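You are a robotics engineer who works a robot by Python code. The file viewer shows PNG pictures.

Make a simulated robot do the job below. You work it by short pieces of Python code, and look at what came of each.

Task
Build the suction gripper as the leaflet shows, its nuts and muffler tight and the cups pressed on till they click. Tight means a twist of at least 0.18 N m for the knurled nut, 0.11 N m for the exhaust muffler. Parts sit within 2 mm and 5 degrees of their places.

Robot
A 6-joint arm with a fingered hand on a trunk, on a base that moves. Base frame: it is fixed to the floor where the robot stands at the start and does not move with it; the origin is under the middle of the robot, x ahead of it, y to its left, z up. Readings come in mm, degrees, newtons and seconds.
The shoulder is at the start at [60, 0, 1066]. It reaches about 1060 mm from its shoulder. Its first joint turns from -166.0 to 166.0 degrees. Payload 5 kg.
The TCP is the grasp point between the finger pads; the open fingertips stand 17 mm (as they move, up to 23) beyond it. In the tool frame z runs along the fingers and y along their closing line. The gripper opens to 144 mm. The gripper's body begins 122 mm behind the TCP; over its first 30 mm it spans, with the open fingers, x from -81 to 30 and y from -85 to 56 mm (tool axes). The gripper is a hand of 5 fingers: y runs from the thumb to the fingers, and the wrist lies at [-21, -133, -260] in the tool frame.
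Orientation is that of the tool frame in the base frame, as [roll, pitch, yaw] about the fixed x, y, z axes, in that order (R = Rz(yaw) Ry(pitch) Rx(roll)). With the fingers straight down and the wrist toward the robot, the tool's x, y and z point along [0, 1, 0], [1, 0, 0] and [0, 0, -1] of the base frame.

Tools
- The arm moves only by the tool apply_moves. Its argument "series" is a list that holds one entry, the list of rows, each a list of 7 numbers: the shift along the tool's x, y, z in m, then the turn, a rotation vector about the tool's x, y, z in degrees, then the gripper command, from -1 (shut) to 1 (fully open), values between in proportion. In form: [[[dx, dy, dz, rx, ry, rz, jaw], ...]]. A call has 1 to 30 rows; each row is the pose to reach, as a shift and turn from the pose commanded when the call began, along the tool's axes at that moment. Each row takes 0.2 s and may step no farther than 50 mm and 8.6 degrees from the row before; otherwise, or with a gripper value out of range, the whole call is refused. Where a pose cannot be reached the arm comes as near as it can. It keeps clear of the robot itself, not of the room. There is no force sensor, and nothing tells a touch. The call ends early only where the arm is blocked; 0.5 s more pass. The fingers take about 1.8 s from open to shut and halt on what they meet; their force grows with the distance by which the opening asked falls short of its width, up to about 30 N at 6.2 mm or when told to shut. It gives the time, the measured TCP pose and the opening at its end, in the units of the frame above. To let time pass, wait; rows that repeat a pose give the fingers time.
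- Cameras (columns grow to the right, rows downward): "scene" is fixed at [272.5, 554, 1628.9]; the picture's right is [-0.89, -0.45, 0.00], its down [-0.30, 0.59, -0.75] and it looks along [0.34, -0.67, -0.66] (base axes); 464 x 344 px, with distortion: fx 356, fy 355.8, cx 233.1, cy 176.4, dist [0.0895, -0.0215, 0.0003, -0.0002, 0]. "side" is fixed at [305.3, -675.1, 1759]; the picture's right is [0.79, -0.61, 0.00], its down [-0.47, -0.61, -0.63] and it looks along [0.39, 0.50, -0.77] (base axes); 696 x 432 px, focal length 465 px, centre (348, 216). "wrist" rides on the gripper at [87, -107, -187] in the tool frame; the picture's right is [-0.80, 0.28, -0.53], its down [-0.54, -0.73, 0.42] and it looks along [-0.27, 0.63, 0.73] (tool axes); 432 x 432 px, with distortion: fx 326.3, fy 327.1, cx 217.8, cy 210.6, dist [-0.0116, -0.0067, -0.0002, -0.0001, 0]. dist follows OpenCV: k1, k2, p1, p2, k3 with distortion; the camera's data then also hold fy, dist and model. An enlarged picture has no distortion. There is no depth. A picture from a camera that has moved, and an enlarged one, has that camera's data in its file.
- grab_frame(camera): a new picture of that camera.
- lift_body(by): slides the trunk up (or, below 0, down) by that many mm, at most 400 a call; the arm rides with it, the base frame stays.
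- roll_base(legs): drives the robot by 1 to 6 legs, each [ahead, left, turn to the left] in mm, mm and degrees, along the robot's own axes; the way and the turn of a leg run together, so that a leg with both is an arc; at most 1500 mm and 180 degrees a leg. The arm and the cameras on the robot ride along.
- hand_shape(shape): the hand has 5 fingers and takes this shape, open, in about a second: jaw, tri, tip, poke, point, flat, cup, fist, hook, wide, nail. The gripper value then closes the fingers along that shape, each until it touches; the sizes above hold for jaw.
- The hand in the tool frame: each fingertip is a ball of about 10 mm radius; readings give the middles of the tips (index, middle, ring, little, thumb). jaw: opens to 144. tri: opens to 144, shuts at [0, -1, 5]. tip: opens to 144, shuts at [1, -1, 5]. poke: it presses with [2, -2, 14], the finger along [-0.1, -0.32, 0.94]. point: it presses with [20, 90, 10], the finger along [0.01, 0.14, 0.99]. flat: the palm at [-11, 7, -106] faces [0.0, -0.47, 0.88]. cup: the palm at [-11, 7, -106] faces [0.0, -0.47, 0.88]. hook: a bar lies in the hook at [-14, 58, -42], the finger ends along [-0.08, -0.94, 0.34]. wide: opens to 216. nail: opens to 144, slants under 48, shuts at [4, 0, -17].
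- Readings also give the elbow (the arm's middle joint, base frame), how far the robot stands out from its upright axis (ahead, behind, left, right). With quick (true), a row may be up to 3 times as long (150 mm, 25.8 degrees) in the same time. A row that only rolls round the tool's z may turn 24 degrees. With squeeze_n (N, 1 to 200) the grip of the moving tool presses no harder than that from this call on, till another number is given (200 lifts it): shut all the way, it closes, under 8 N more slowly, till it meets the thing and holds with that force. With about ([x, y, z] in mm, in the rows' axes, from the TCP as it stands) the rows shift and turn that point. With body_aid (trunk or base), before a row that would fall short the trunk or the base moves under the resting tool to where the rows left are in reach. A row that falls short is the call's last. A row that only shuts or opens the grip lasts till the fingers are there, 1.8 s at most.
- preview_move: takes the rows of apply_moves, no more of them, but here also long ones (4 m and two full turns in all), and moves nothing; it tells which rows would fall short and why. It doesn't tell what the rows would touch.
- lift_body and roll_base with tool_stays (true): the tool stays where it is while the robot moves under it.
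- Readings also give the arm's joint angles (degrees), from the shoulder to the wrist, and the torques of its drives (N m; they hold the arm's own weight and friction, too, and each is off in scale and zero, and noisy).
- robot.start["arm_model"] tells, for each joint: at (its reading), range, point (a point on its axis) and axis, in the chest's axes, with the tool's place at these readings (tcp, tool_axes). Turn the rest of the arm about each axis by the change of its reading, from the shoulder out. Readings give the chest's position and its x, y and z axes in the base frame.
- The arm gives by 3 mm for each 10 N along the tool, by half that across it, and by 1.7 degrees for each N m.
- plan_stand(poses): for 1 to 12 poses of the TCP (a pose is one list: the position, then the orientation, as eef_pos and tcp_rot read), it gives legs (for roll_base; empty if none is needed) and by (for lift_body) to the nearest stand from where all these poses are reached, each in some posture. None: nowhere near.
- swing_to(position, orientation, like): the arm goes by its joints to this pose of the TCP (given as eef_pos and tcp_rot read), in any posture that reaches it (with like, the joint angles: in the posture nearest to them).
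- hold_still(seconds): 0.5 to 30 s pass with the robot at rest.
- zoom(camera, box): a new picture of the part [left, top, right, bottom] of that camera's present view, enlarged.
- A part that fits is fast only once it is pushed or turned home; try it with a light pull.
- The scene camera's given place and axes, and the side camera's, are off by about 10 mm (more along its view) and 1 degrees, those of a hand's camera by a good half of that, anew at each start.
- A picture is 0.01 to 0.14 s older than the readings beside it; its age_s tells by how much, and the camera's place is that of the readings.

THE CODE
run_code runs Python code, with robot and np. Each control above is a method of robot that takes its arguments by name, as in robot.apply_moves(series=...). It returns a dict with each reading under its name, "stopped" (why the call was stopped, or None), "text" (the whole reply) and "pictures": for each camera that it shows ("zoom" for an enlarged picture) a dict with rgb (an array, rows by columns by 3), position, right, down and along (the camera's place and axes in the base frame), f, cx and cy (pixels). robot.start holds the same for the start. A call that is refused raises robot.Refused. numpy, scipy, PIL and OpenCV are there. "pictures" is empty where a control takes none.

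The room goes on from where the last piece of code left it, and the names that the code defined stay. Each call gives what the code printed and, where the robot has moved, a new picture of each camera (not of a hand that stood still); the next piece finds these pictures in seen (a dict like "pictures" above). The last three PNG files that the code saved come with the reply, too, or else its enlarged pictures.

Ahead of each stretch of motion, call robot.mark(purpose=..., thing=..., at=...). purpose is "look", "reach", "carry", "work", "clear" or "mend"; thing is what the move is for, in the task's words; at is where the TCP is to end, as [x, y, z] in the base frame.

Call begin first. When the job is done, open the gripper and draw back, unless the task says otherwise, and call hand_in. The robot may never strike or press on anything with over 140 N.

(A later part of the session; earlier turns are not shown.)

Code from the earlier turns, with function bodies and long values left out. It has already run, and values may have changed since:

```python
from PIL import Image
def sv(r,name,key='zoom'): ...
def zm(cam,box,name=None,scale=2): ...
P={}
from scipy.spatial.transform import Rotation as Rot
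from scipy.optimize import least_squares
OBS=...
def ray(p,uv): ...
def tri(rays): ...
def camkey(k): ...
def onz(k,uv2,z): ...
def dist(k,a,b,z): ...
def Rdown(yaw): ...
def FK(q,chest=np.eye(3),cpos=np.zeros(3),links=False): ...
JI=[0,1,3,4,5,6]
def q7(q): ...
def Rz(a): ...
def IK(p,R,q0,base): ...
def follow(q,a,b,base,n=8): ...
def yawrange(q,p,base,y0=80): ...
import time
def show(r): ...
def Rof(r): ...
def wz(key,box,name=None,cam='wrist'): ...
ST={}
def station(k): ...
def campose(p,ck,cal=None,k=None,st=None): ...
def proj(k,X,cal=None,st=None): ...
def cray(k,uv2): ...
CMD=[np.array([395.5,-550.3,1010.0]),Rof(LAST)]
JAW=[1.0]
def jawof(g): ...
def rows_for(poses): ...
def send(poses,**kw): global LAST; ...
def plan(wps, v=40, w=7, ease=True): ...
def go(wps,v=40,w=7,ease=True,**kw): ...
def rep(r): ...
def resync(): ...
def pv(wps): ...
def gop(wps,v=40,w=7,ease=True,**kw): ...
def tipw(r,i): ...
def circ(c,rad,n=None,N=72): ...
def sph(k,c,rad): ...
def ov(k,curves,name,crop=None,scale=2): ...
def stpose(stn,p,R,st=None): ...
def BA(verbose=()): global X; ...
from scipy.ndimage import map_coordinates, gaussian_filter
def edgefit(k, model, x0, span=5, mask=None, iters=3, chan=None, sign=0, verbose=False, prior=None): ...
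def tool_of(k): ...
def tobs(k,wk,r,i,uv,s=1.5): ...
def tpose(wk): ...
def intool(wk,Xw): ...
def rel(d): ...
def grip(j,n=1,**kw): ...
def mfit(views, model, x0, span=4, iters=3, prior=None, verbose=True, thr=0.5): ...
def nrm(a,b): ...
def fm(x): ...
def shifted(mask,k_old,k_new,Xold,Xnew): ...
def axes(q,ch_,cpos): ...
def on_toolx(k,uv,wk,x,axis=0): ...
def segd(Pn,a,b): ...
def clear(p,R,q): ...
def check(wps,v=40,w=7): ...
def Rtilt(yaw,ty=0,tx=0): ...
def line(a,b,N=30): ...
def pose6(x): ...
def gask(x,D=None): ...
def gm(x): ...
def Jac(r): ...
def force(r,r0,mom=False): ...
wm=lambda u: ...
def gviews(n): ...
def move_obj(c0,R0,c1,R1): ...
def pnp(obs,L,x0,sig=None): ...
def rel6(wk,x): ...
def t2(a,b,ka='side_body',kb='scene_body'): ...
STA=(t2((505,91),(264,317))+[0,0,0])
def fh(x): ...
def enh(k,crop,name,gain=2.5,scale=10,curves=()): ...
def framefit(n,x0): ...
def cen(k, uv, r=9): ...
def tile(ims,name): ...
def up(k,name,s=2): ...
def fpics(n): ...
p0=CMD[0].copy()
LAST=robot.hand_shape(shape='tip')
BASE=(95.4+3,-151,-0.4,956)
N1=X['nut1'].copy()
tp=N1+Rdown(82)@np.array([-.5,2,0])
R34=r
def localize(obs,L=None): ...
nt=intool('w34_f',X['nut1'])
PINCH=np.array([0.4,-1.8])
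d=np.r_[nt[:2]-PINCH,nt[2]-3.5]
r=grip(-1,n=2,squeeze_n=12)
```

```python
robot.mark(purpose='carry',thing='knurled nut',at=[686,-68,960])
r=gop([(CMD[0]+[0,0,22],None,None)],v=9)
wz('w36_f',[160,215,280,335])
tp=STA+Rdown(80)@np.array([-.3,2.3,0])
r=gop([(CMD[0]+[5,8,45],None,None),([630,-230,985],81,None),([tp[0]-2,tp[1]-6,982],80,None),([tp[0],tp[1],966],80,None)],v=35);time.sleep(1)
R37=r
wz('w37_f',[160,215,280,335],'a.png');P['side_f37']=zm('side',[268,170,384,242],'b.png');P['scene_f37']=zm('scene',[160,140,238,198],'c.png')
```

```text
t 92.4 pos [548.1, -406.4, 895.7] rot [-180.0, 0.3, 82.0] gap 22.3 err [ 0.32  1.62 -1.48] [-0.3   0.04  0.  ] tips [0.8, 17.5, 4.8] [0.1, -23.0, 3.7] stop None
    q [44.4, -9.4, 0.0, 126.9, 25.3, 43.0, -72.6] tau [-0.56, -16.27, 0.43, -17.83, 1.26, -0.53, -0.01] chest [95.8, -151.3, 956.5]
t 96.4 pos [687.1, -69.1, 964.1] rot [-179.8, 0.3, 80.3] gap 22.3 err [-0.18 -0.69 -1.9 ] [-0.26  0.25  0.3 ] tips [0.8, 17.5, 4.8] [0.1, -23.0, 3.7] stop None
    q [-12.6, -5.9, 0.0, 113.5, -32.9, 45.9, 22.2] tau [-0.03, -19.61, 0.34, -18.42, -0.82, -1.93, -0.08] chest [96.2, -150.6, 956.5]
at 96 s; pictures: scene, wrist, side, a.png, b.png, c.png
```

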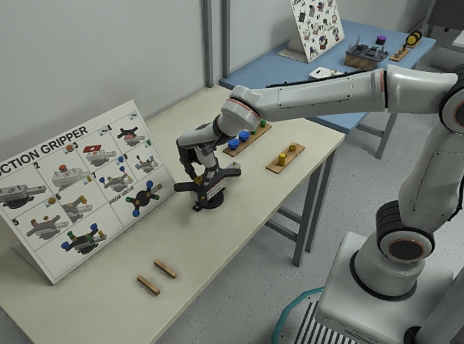

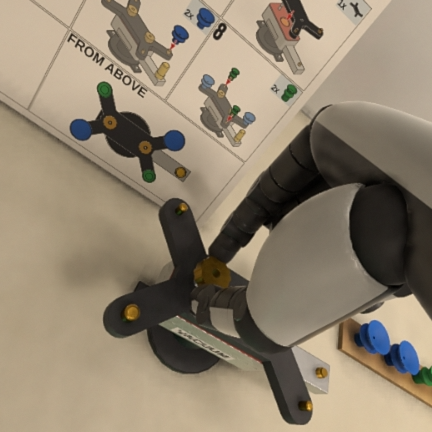

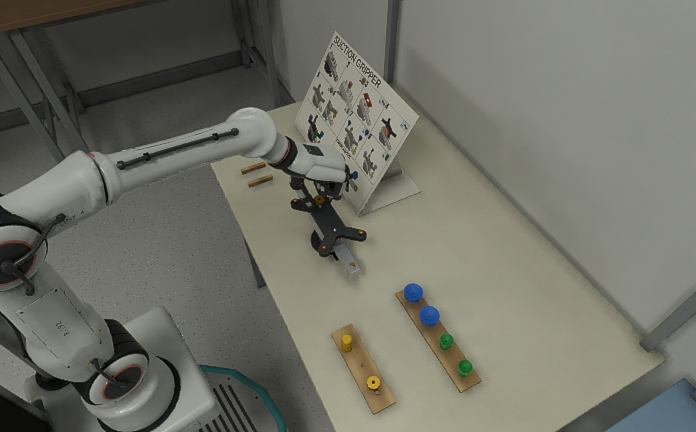

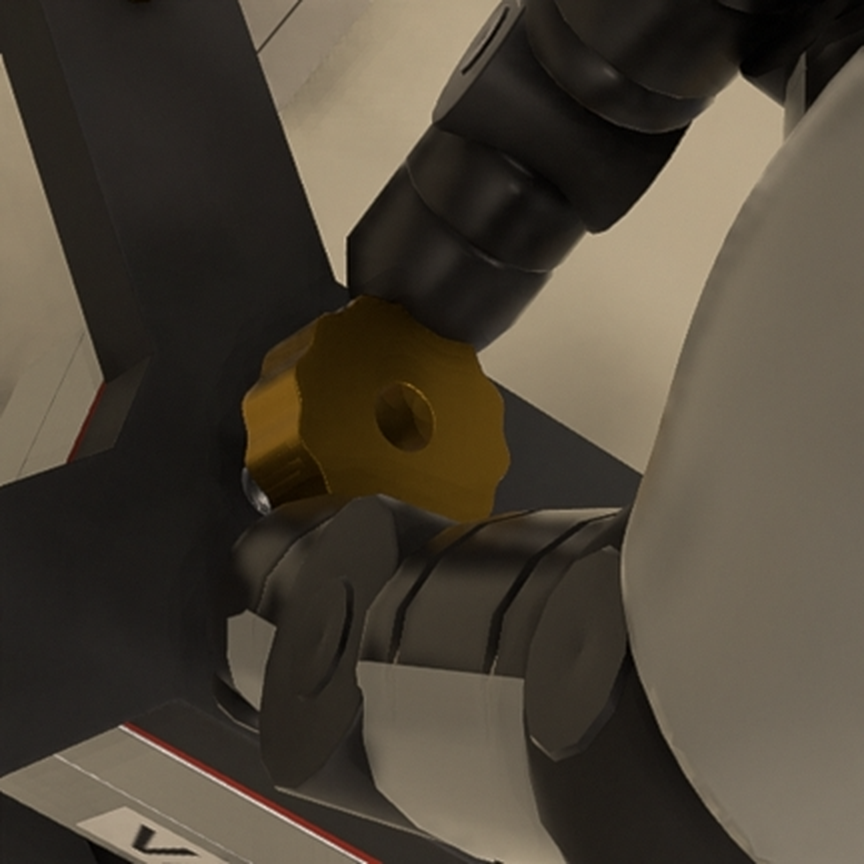

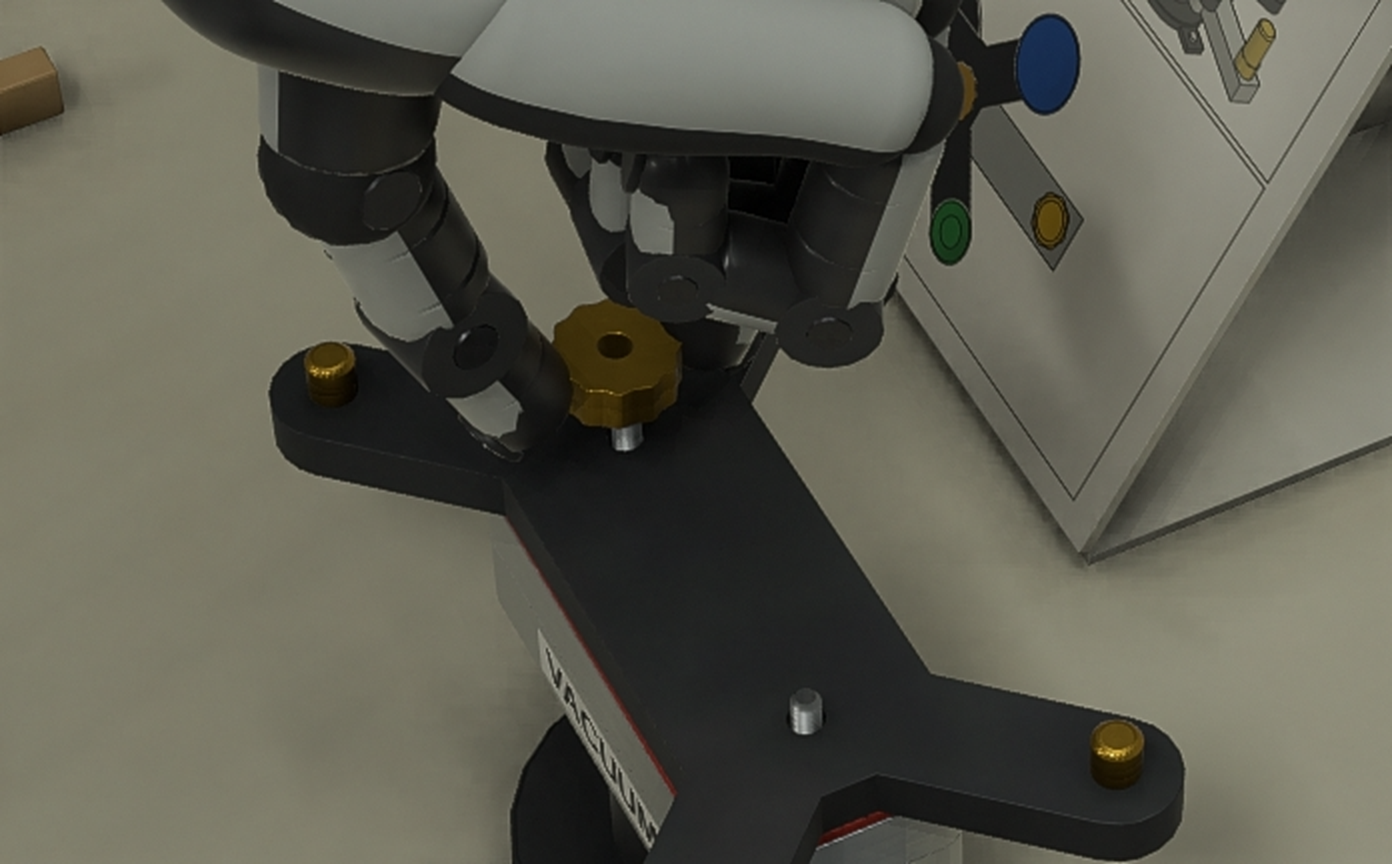

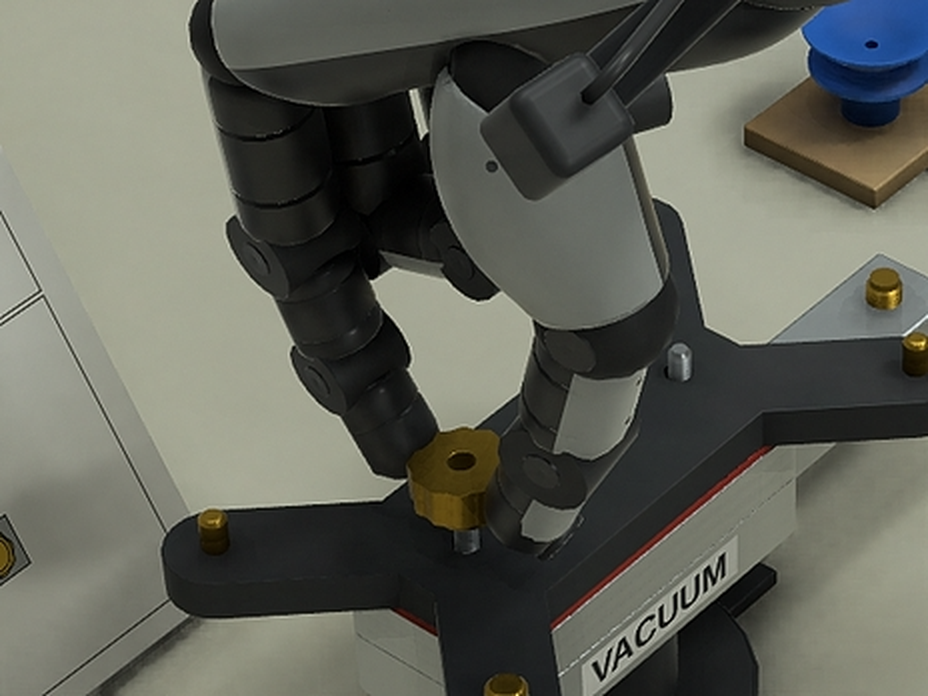

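```python
def lobed(z,R0,a,phi,N=144):
    t=np.linspace(0,2*np.pi,N,endpoint=False);r=R0+a*np.cos(12*(t-np.radians(phi)));return np.c_[r*np.cos(t),r*np.sin(t),np.full(N,z)]
ND=dict(R0=12.3,a=.5,h=10.5,r=3.6)
def nutm(x,D=None):
    D=D or ND;c=np.array(x[:3]);R=Rot.from_rotvec(np.radians([x[3],x[4],0])).as_matrix()
    return [c+l@R.T for l in(circ([0,0,0],D['r'],N=36),lobed(0,D['R0'],D['a'],x[5]),lobed(-D['h'],D['R0'],D['a'],x[5]))]
def nutviews(k,c,excl=None,hole=True):
    # top rim on the far side, bottom rim on the near side
    uc=proj(k,c)*2;ub=proj(k,np.array(c)-[0,0,10.5])*2;dn=(ub-uc)/np.linalg.norm(ub-uc);ex=excl or (lambda u:np.ones(len(u),bool))
    return ([(k,0,ex)] if hole else [])+[(k,1,lambda u:((u-uc)@dn<0)&ex(u)),(k,2,lambda u:((u-ub)@dn>8)&ex(u))]
def bestphi(views,x0,model=nutm,**kw):
    best=None
    for ph in range(0,30,5):
        x=np.array(x0,float);x[5]=ph;L=model(x);sc=0
        for k,li,m in [v[:3] for v in views]:
            if li==0: continue
            g=np.linalg.norm(np.stack(np.gradient(gaussian_filter(P[k]['rgb'].astype(float),(1,1,0)),axis=(0,1)),-1).reshape(*P[k]['rgb'].shape[:2],-1),axis=2)
            uv=proj(k,L[li]);uv=uv[m(uv*2)];sc+=map_coordinates(g,[uv[:,1]-.5,uv[:,0]-.5],order=1).sum()
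        if best is None or sc>best[0]: best=(sc,x)
    return best[1]
vs=nutviews('w2_racks',X['nut1'])+nutviews('side_racks',X['nut1'])+nutviews('w1_racks',X['nut1'])
x0=bestphi(vs,[*X['nut1'],0,0,0])
x=mfit(vs,lambda x:nutm([*x[:3],0,0,x[3]],dict(R0=x[4],a=x[5],h=x[6],r=x[7])),[*x0[:3],x0[5],12.3,.5,10.5,3.6],span=3,thr=.3);print(x)
ND=dict(R0=x[4],a=x[5],h=x[6],r=x[7])
c0=tri([cray('side_f37',(615.5,346)),cray('scene_f37',(461,460))]);print(c0);c0=c0[0]
wz('w37_b',[100,190,340,430])
OB={'w37_f':dict(n=(405,416))};localize(OB,dict(n=c0))
vs=nutviews('side_f37',c0,lambda u:(u[:,0]>572)&((u[:,0]<610)|(u[:,1]>330)))+nutviews('scene_f37',c0,lambda u:(u[:,0]<487))+nutviews('w37_f',c0,lambda u:(u[:,1]<490)&~((u[:,0]>380)&(u[:,1]<350)))
x0=bestphi(vs,[*c0,0,0,0]);x=mfit(vs,nutm,x0,span=3,thr=.3);print(x)
NX=x;ax_=Rot.from_rotvec(np.radians([x[3],x[4],0])).as_matrix()[:,2];print('bottom',x[:3]-15.8*ax_-STA,intool('w37_f',x[:3]))
enh('side_f37',[520,270,720,470],'a.png',gain=1.6,scale=6,curves=nutm(x));enh('scene_f37',[370,390,570,590],'b.png',gain=1.6,scale=6,curves=nutm(x));enh('w37_f',[200,260,560,620],'c.png',gain=1.6,scale=4,curves=nutm(x))
tile([Image.open(n).copy() for n in('a.png','b.png','c.png')],'t.png')
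import os
for n in('a.png','b.png','c.png'):os.remove(n)
```

```text
[('w2_racks', 0, 36, 0.21), ('w2_racks', 1, 62, 0.2), ('w2_racks', 2, 64, 0.2), ('side_racks', 0, 36, 0.01), ('side_racks', 1, 71, 0.17), ('side_racks', 2, 55, 0.02), ('w1_racks', 0, 36, 0.19), ('w1_racks', 1, 68, 0.39), ('w1_racks', 2, 58, 0.2)]
[ 545.58 -407.63  871.     27.45   12.42    0.41    9.9     3.41]
(array([684.61, -67.01, 960.06]), [np.float64(0.2737457311218523), np.float64(0.2737457311218778)])
loc [ 0.02  1.39 -0.75  0.   -0.   -0.  ] [-0.35 -0.06]
[('side_f37', 0, 36, 0.22), ('side_f37', 1, 15, 0.19), ('side_f37', 2, 52, 0.21), ('scene_f37', 0, 36, 0.2), ('scene_f37', 1, 38, 0.19), ('scene_f37', 2, 39, 0.4), ('w37_f', 0, 32, 0.61), ('w37_f', 1, 35, 0.85), ('w37_f', 2, 31, 0.2)]
[684.48 -66.99 959.86   0.76   1.92  -0.49]
bottom [-1.12  0.94  3.6 ] [-0.   -1.56  3.36]
at 96 s; pictures: t.png
```

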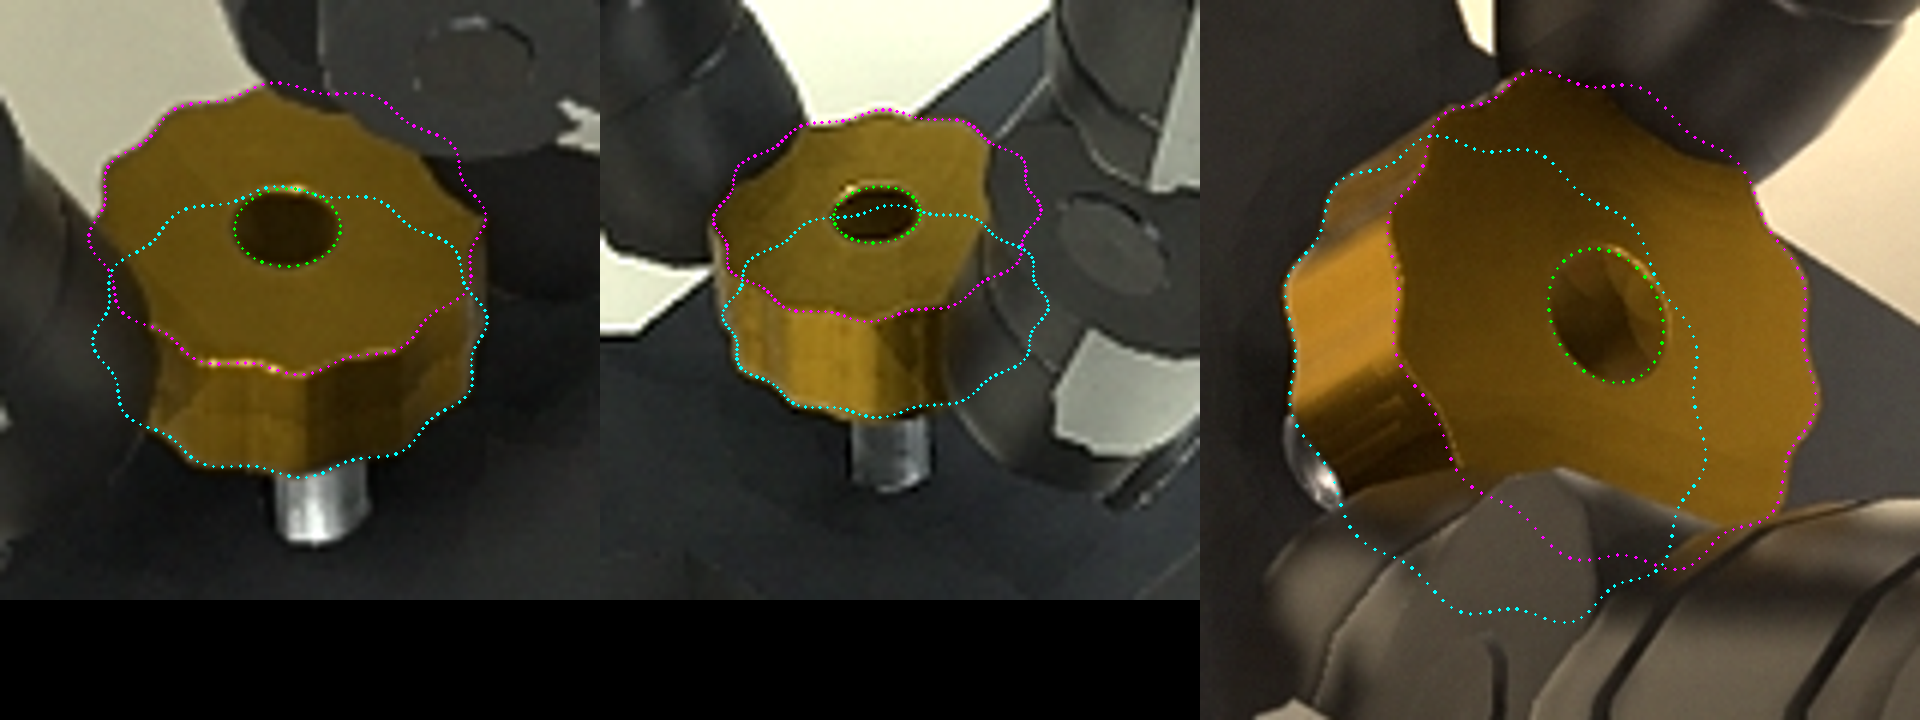

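```python
RB=LAST
r=gop([(CMD[0]+[.9,-.85,-2],None,None),(CMD[0]+[.9,-.85,-5],None,None)],v=2.5);print(force(r,RB))
def feel(step,thr,nmax,base):
    for i in range(nmax):
        r=send([(CMD[0]+[0,0,-step],CMD[1],JAW[0])]);F=force(r,base);print('  z',CMD[0][2].round(1),r['eef_pos'],F)
        if F[2]>thr:break
    return F
if force(r,RB)[2]<2.5: feel(1.5,2.5,4,RB)
time.sleep(1)
def nutfit(n,x0,box_side=[268,170,384,242],box_scene=[160,140,238,198],show=True):
    ks,kc='side_f%d'%n,'scene_f%d'%n;P[ks]=zm('side',box_side);P[kc]=zm('scene',box_scene)
    us,uc=proj(ks,x0[:3])*2,proj(kc,x0[:3])*2
    vs=nutviews(ks,x0[:3],lambda u:(u[:,0]>us[0]-43)&((u[:,0]<us[0]-5)|(u[:,1]>us[1]-16)))+nutviews(kc,x0[:3],lambda u:(u[:,0]<uc[0]+26))
    x=mfit(vs,nutm,x0,span=4,thr=.3,iters=4);print(x)
    if show:
        enh(ks,[us[0]-100,us[1]-80,us[0]+100,us[1]+120],'t1.png',gain=1.6,scale=6,curves=nutm(x));enh(kc,[uc[0]-100,uc[1]-80,uc[0]+100,uc[1]+120],'t2.png',gain=1.6,scale=6,curves=nutm(x))
        tile([Image.open(n).copy() for n in('t1.png','t2.png')],'t.png');os.remove('t1.png');os.remove('t2.png')
    return x
x=nutfit(38,np.r_[STA[:2],953.5,NX[3:]]);print(x[:3]-STA)
```

```text
t 97.8 pos [685.7, -68.9, 960.7] rot [-179.8, 0.4, 80.3] gap 22.3 err [-2.48  0.36 -0.3 ] [-0.36  0.27  0.3 ] tips [0.8, 17.5, 4.8] [0.1, -23.0, 3.7] stop None
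    q [-12.4, -5.8, 0.0, 113.9, -32.7, 45.3, 22.3] tau [0.12, -19.44, 0.23, -18.62, -0.98, -1.91, 0.0] chest [96.2, -150.6, 956.5]
[-0.46  0.21  0.1 ]
  z 959.5 [686.3, -68.9, 959.7] [ 0.02 -0.22  0.38]
  z 958.0 [687.0, -69.1, 955.9] [ 0.26 -0.15  0.37]
  z 956.5 [687.6, -69.2, 954.5] [-1.02  0.87  2.16]
  z 955.0 [687.4, -69.1, 954.2] [0.05 0.1  3.96]
[('side_f38', 0, 36, 0.19), ('side_f38', 1, 19, 0.03), ('side_f38', 2, 53, 0.19), ('scene_f38', 0, 36, 0.21), ('scene_f38', 1, 37, 0.2), ('scene_f38', 2, 37, 0.2)]
[685.   -67.85 952.26  -0.27  -0.24  -0.82]
[-0.07 -0.14 11.79]
at 100 s; pictures: scene, wrist, side, t.png
```

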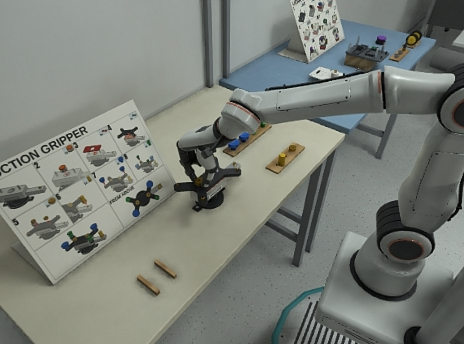

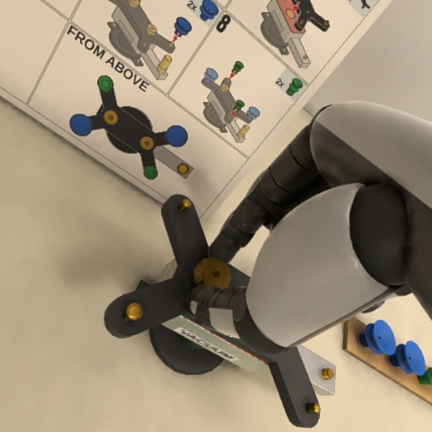

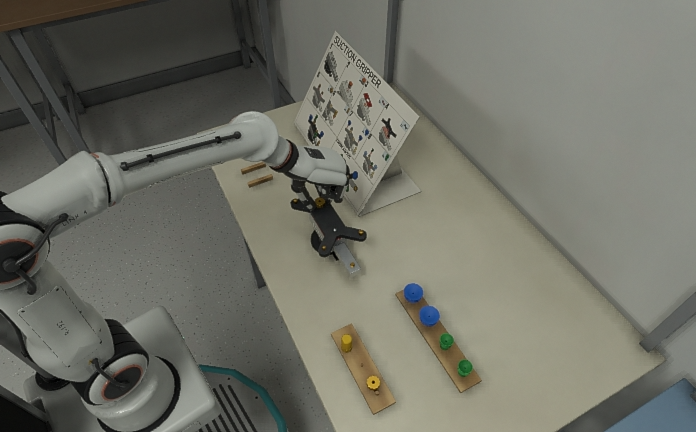

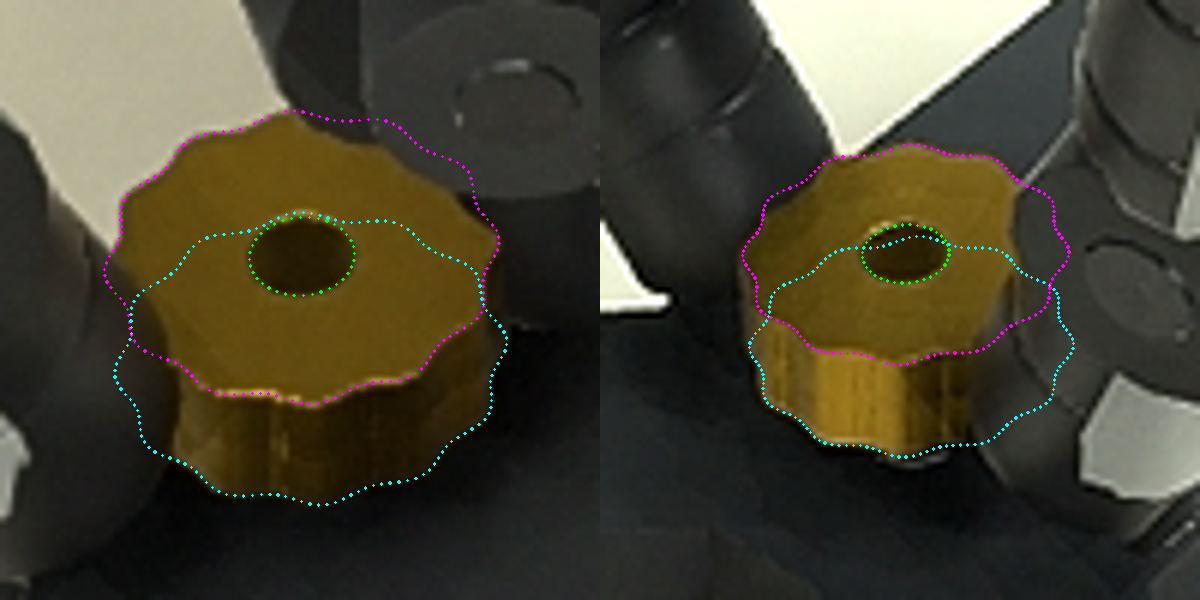

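```python
def yawof(R): return np.degrees(np.arctan2(R[1,0],R[0,0]))
YAW=[80.]
NAX=np.array([0,-1.6,0])
AXIS=CMD[0]+CMD[1]@NAX
def arc(y0,y1,z0,z1,jaw,step=12,axis=None,nax=None,ease=True):
    axis=AXIS if axis is None else axis;nax=NAX if nax is None else nax
    n=max(1,int(np.ceil(abs(y1-y0)/step+(1 if ease else 0))))
    wt=np.array([min(1,(i+1)/2,(n-i)/2) for i in range(n)]) if ease else np.ones(n);u=np.cumsum(wt)/wt.sum();out=[]
    for t in u:
        R=Rdown(y0+(y1-y0)*t);a=axis(y0+(y1-y0)*t) if callable(axis) else axis
        out.append((np.r_[a[:2],z0+(z1-z0)*t]-R@nax,R,jaw))
    return out
def rows_for(poses):
    p0,R0=CMD;rows=[];prev=np.zeros(3)
    for p,R,j in poses:
        rv=np.degrees(Rot.from_matrix(R0.T@R).as_rotvec());n=np.linalg.norm(rv)
        if n>1e-6:
            c=[rv,rv*(n-360)/n,rv*(n+360)/n];rv=min(c,key=lambda v:np.linalg.norm(v-prev))
        elif np.linalg.norm(prev)>180: rv=prev/np.linalg.norm(prev)*360
        prev=rv;rows.append([*(R0.T@(p-p0)/1000),*rv,float(j)])
    return [[float(v) for v in r] for r in rows]
z=CMD[0][2]
for y1 in(-110,-130,190,210):
    print(y1,robot.preview_move(series=[rows_for(arc(80,y1,z,z,-1,20))])['text'].split('\n')[0])
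print(LAST['text'])
```

```text
-110 would fall short: row 8, 9, 10, 11 (row 8: joint 5 at its end (1 is at the shoulder); short by 2.0 mm and 6.0 degrees; the last pose is in reach with the trunk moved by 50.0 mm; with body_aid the robot looks for a place from which the rows are in reach)
-130 would fall short: row 8, 9, 10, 11 (row 8: joint 5 at its end (1 is at the shoulder); short by 2.0 mm and 7.0 degrees; another posture of the arm reaches the last pose; with body_aid the robot looks for a place from which the rows are in reach)
190 every row is in reach
210 every row is in reach
time: 99.9
eef_pos: [687.4, -69.1, 954.2]
tcp_rot: [-179.9, 0.3, 80.3]
finger_gap: 23.4
shape: tip
fingertips: [[1.5, 17.5, 4.8], [-12.0, -3.2, -82.7], [-36.2, -5.5, -92.6], [-53.1, -6.6, -100.5], [1.4, -24.3, 4.0]]
joint angles: [-12.4, -5.4, 0.0, 114.3, -32.9, 44.4, 23.1]
joint torques: [-0.57, -17.63, 0.24, -16.08, -0.91, -1.48, -0.09]
elbow: [160.4, -150.0, 1311.0]
joints allow a turn about the tool's z of: [130.0, -130.0]
trunk travel left (down, up): [-365.0, 225.0]
robot x, y, heading: [95.1, -151.2, -0.4]
stands out: [653.0, 319.0, 319.0, 319.0]
chest position: [96.0, -150.6, 956.6]
chest axes: [[1.0, -0.0071, -0.0005], [0.0071, 1.0, -0.0006], [0.0005, 0.0006, 1.0]]
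at 100 s; pictures: scene, wrist, side
```

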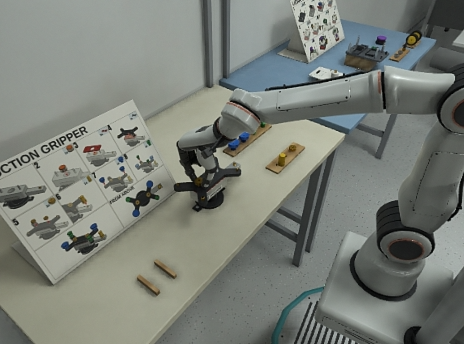

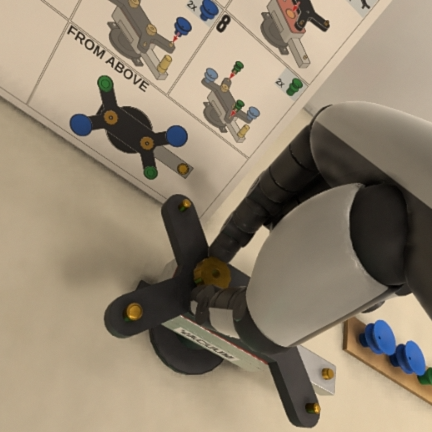

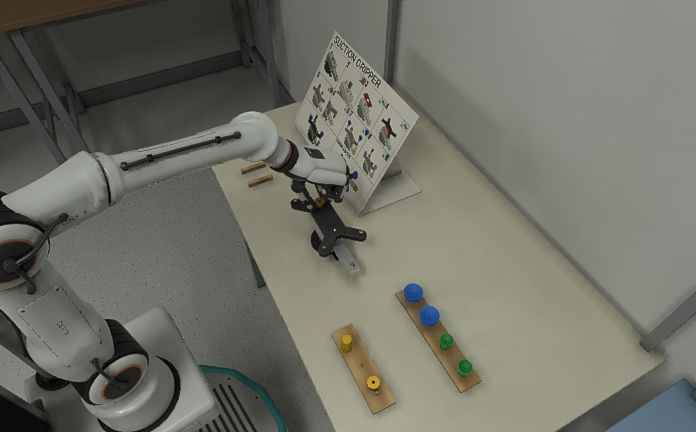

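```python
q=np.array(LAST['joint angles'])[JI]
for ys in(range(80,-51,-20),range(100,215,20)):
    qq=q.copy()
    for y in ys:
        qq,e,s=IK(CMD[0],Rdown(y),qq,BASE);c=clear(CMD[0],Rdown(y),qq);print(y,qq.round(0),round(s,2),round(min(v for k,v in c.items() if k!='wall')))
robot.mark(purpose='work',thing='knurled nut',at=[687,-69,954])
def run(poses,**kw):
    t=robot.preview_move(series=[rows_for(poses[:30])])['text']
    if not t.startswith('every row is in reach'): print('NOT MOVED',t);return None
    for i in range(0,len(poses),30):
        r=send(poses[i:i+30],**kw)
        if 'out of reach' in r['text']: print(r['text']);break
    rep(r);return r
RB80=RB
r=run(arc(80,-40,z,z-.5,-1.,10));time.sleep(1)
wz('w39_f',[160,215,280,335],'a.png');P['side_f39']=zm('side',[268,170,384,242],'b.png');P['scene_f39']=zm('scene',[160,140,238,198],'c.png')
```

```text
80 [-13.  -6. 115. -33.  44.  24.] 1.42 75
60 [-18.  -2. 111. -51.  59.  50.] 1.86 78
40 [-22.   3. 105. -61.  76.  66.] 2.04 88
20 [-24.  11.  96. -66.  94.  75.] 1.91 102
0 [-23.  18.  86. -70. 112.  81.] 1.67 118
-20 [-22.  25.  76. -75. 130.  84.] 1.31 114
-40 [-19.  32.  66. -81. 149.  85.] 0.84 93
100 [ -6.  -5. 115.  -5.  40. -18.] 1.28 78
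120 [ -0.  -2. 111.  15.  48. -59.] 1.58 85
140 [  4.   4. 105.  20.  63. -89.] 2.02 97
160 [   5.   11.   96.   16.   80. -112.] 2.05 111
180 [   5.   18.   86.    7.   98. -133.] 1.9 120
200 [   3.   26.   76.   -5.  116. -154.] 1.64 123
t 102.8 pos [684.4, -70.1, 954.4] rot [179.7, -0.6, -40.2] gap 20.6 err [-1.18  0.11 -0.1 ] [-0.62 -0.27 -0.2 ] tips [1.2, 18.1, 6.2] [-0.7, -23.8, 4.0] stop None
    q [-18.9, 31.4, 0.0, 67.2, -80.6, 148.1, 85.9] tau [0.72, -29.22, 0.69, -13.75, -1.68, -0.59, 0.01] chest [96.1, -150.3, 955.6]
at 103 s; pictures: scene, wrist, side, a.png, b.png, c.png
```

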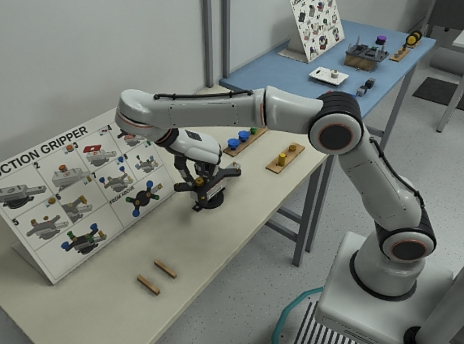

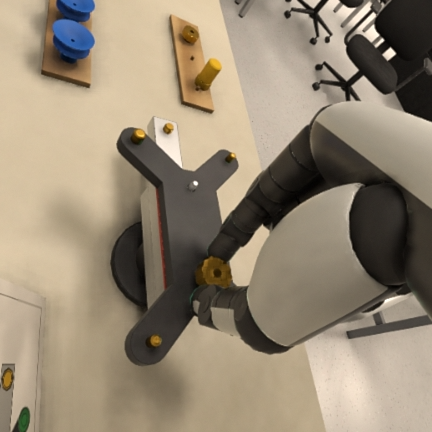

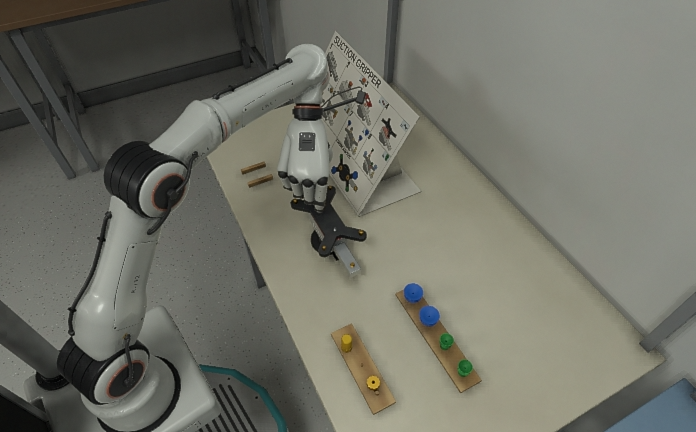

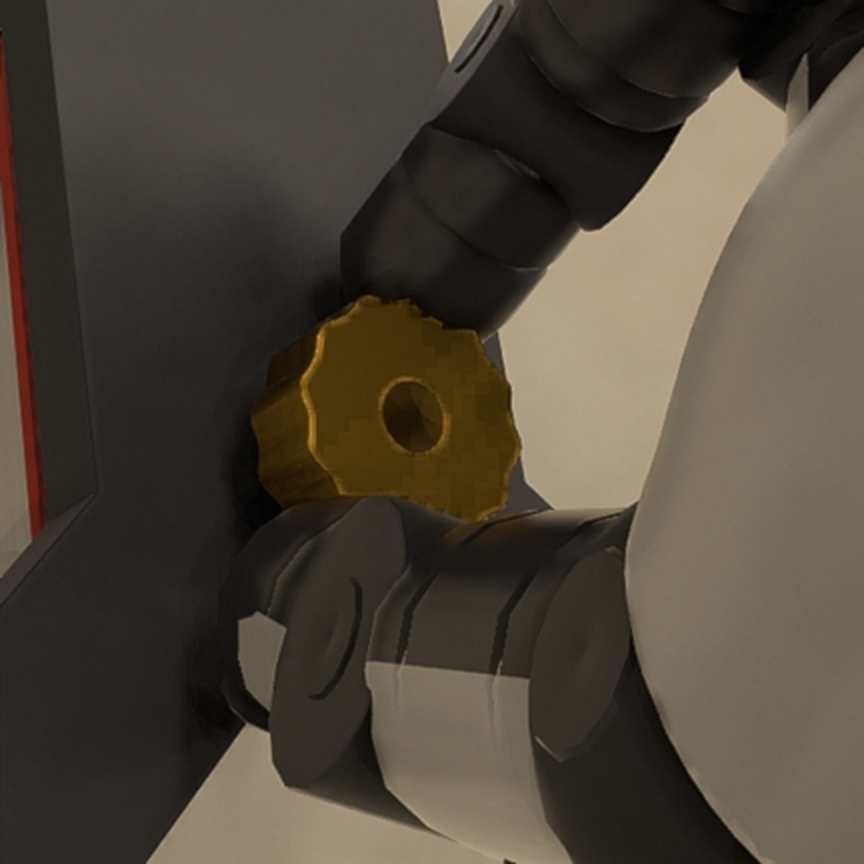

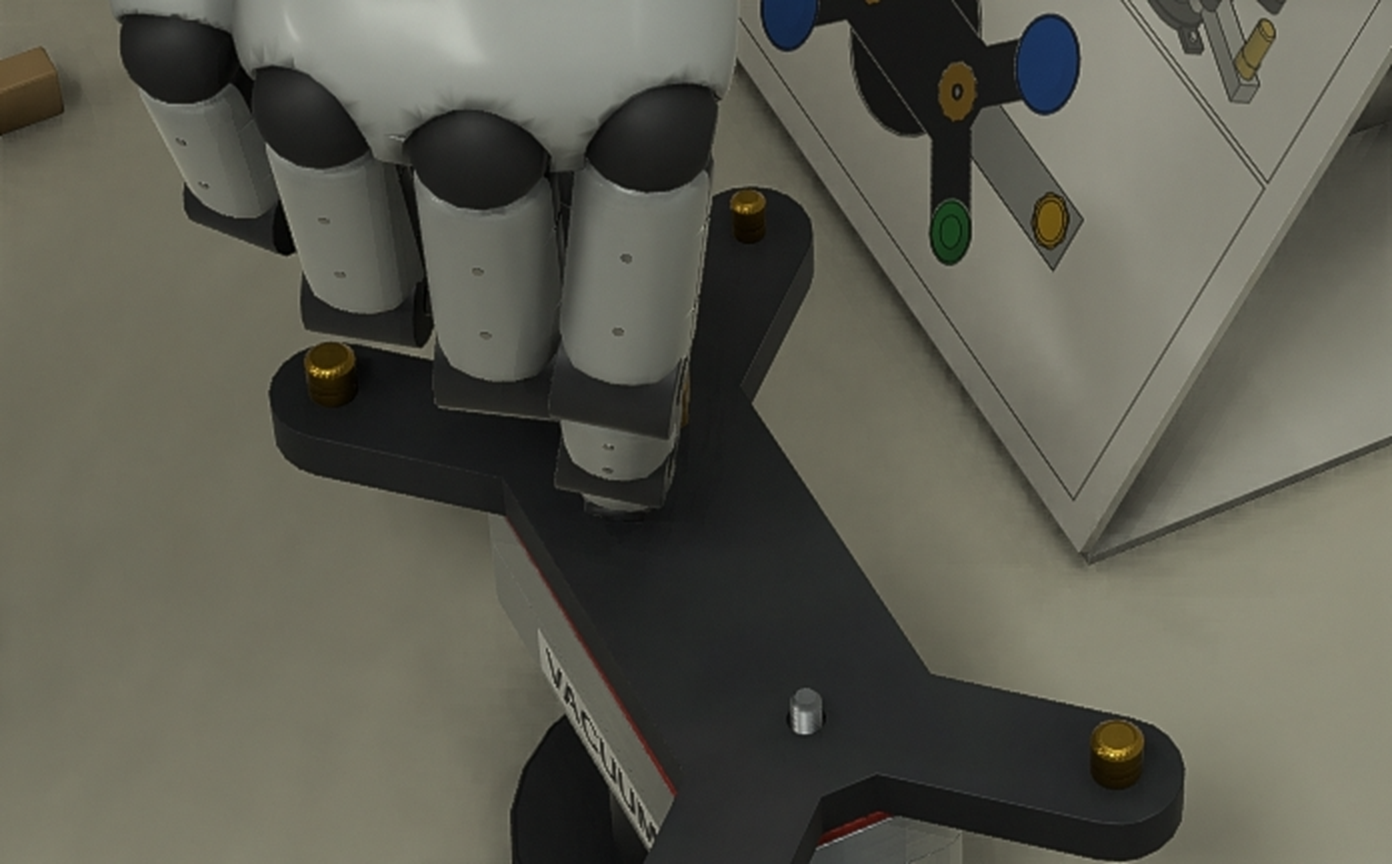

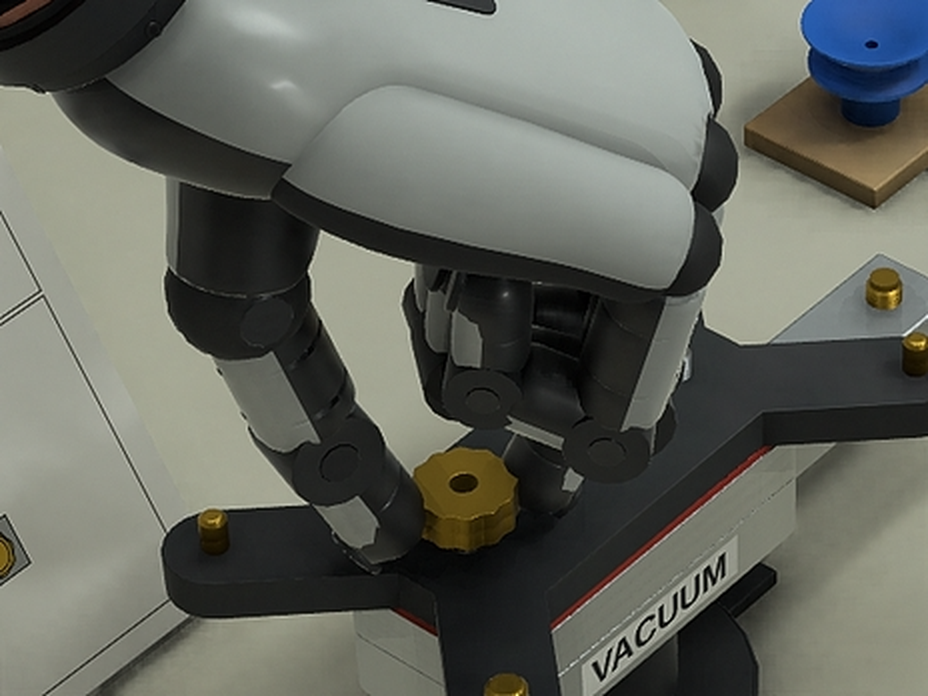

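```python
def nutz(k,axis,z0,rims=True):
    m=lambda x:nutm([x[0],x[1],x[2],0,0,0])
    x=mfit([(k,0,None)],m,[axis[0],axis[1],z0],span=4,thr=.3,iters=4,prior=lambda x:(x[:2]-axis[:2])*300,verbose=False);return x
NA=np.array([685.0,-67.85])
print(nutz('scene_f38',NA,952.2),nutz('side_f38',NA,952.2),nutz('scene_f39',NA,951.8))
def nut_tool(k,zt):
    o,d=cray(k,HOLE[k]);p,R=tpose(k);o=(o-p)@R;d=d@R;return o+d*(zt-o[2])/d[2]
HOLE={'w39_f':(413,416),'w37_f':(405,416)}
print(nut_tool('w39_f',3.3),nut_tool('w37_f',3.3))
wz('w39_g',[100,100,260,260],'a.png');wz('w39_h',[100,260,220,380],'b.png')
```

```text
[685.   -67.85 952.33] [685.   -67.85 952.17] [685.   -67.85 952.01]
[-0.93 -0.84  3.3 ] [-0.11 -1.32  3.3 ]
at 103 s; pictures: a.png, b.png
```

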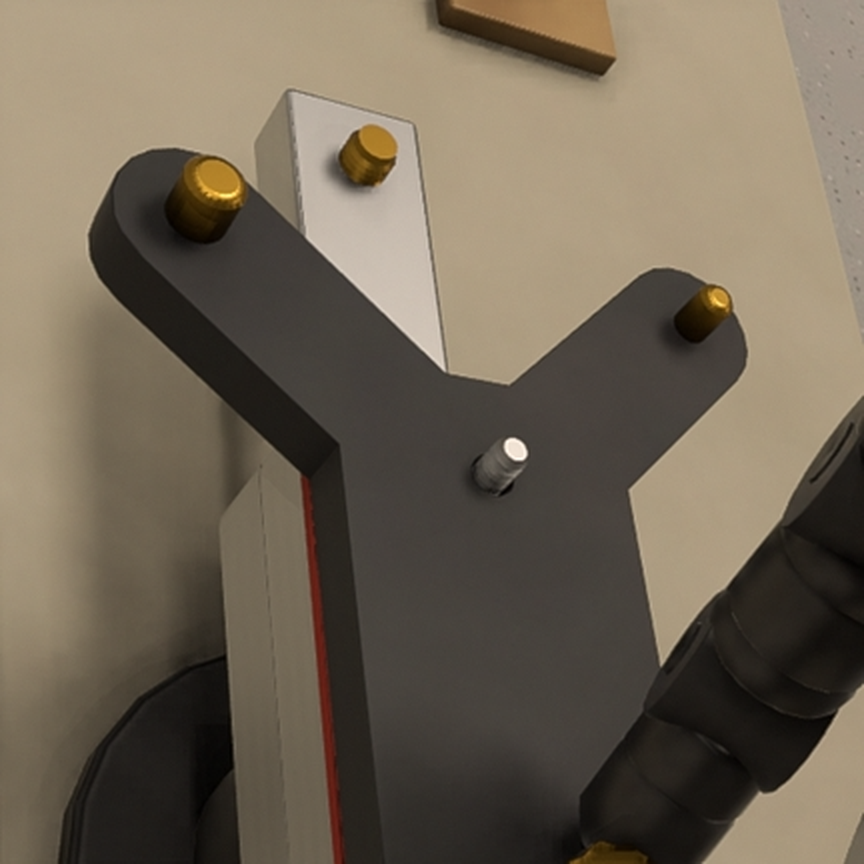

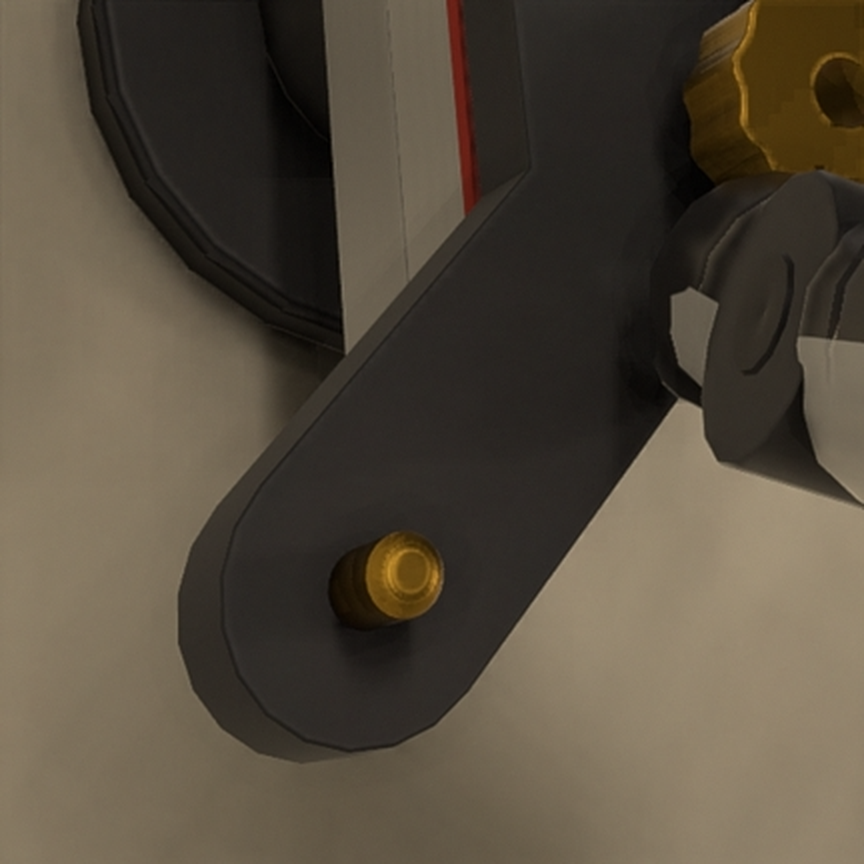

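```python
OBS['w39_g']=dict(studB=(515,448),port=(375,143),exL=(415,124),exR=(290,90))
z=CMD[0][2]
OPEN=jawof(39)
r=send([(CMD[0]+[0,0,1.2],CMD[1],OPEN)]);r=send([(CMD[0],CMD[1],OPEN)]);rep(r);FREE_m40=r
wz('w40_f',[160,215,280,335],'b.png')
r=run(arc(-40,200,z+1.2,z+1.2,OPEN,18));time.sleep(1);FREE_200=r
wz('w41_f',[160,215,280,335],'a.png');P['side_f41']=zm('side',[268,170,384,242]);P['scene_f41']=zm('scene',[160,140,238,198],'c.png')
```

```text
t 104.1 pos [684.6, -68.8, 954.2] rot [179.9, -0.4, -39.9] gap 40.2 err [-0.98  1.41 -1.5 ] [-0.33 -0.24  0.1 ] tips [0.6, 30.0, 6.0] [-0.7, -30.9, 4.4] stop None
    q [-18.8, 31.4, 0.0, 67.2, -80.4, 147.9, 85.7] tau [-0.2, -31.52, 0.63, -14.74, -1.51, -0.07, -0.08] chest [96.4, -150.3, 955.5]
t 108.2 pos [685.8, -67.8, 954.8] rot [-179.8, 0.0, -159.9] gap 40.1 err [-0.26 -0.32 -0.9 ] [-0.19 -0.07  0.1 ] tips [0.2, 29.2, 5.6] [-0.7, -30.9, 4.4] stop None
    q [2.9, 25.2, 0.0, 76.4, -4.8, 115.4, -154.1] tau [-0.24, -29.78, 0.39, -15.66, 2.13, 1.89, -0.03] chest [96.4, -150.7, 955.5]
at 108 s; pictures: scene, wrist, side, b.png, a.png, c.png
```

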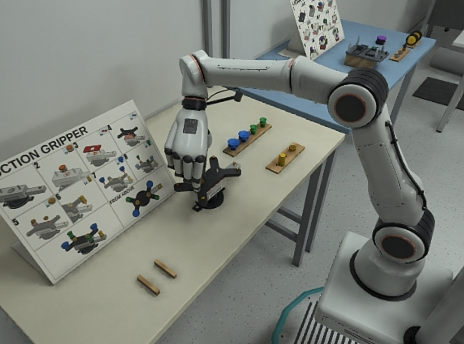

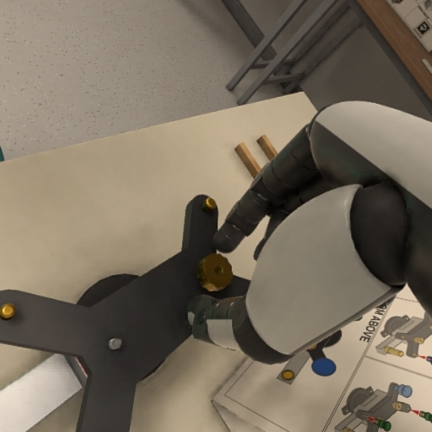

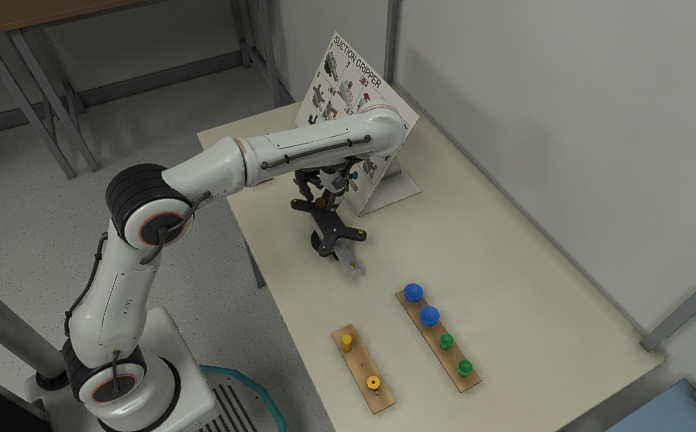

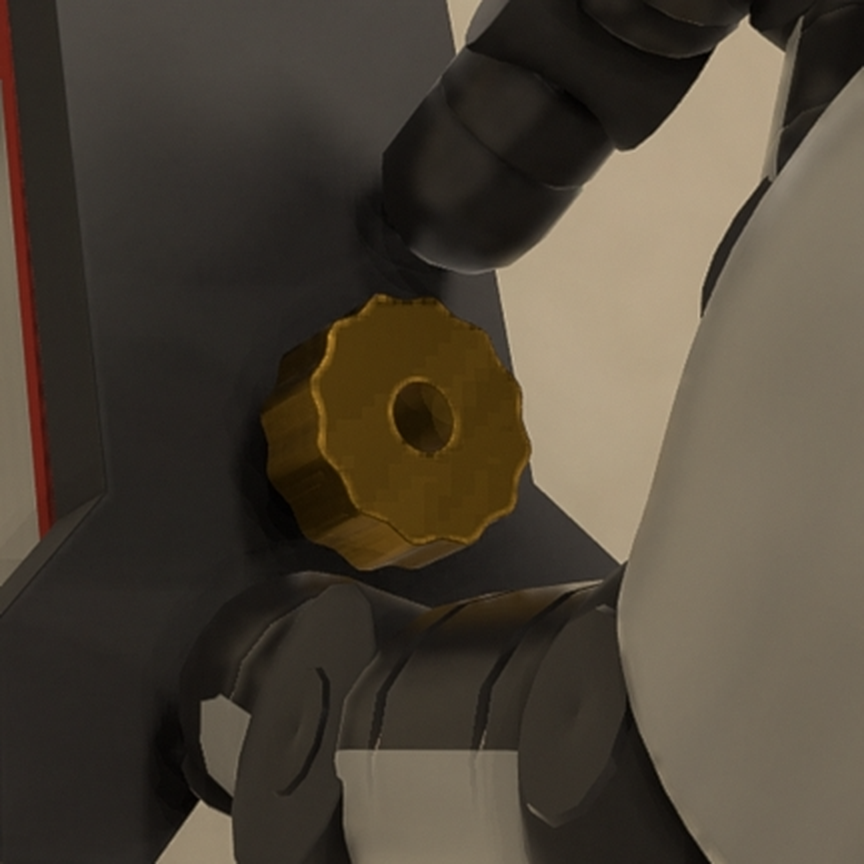

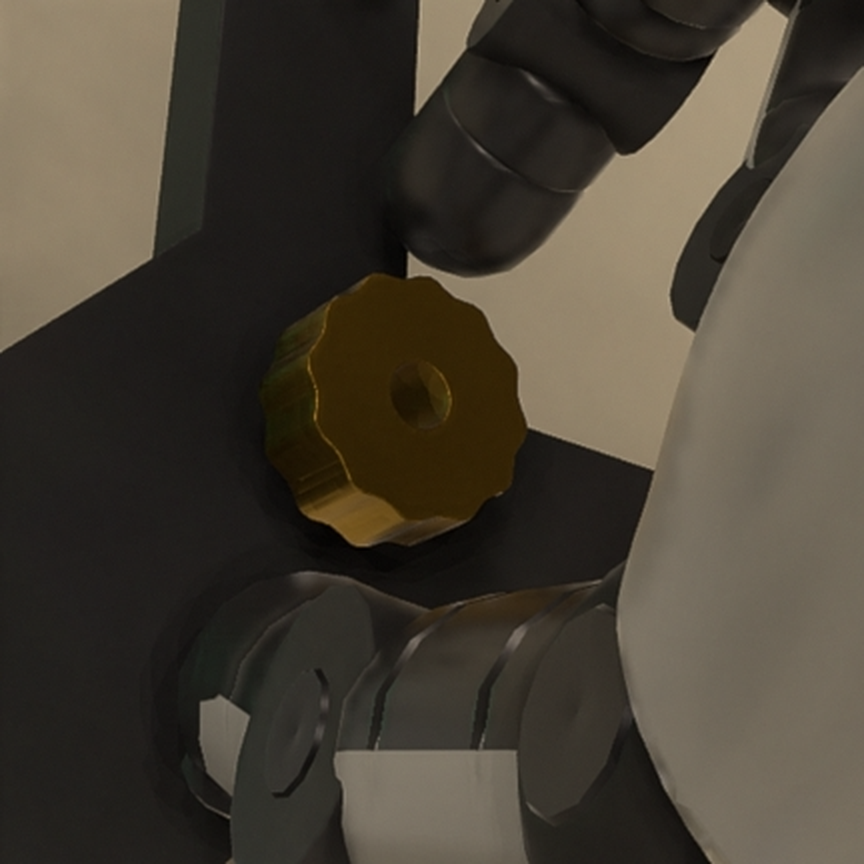

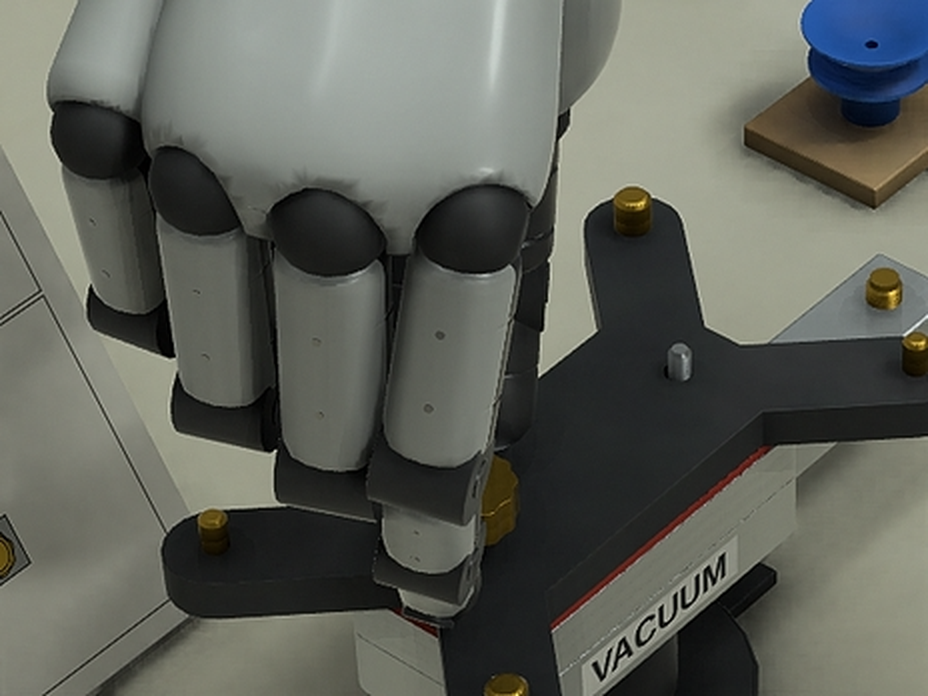

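```python
wz('w41_g',[0,290,140,430],'a.png');wz('w41_h',[170,120,290,240],'b.png');up('w37_b','c.png')
```

```text
at 108 s; pictures: a.png, b.png, c.png
```

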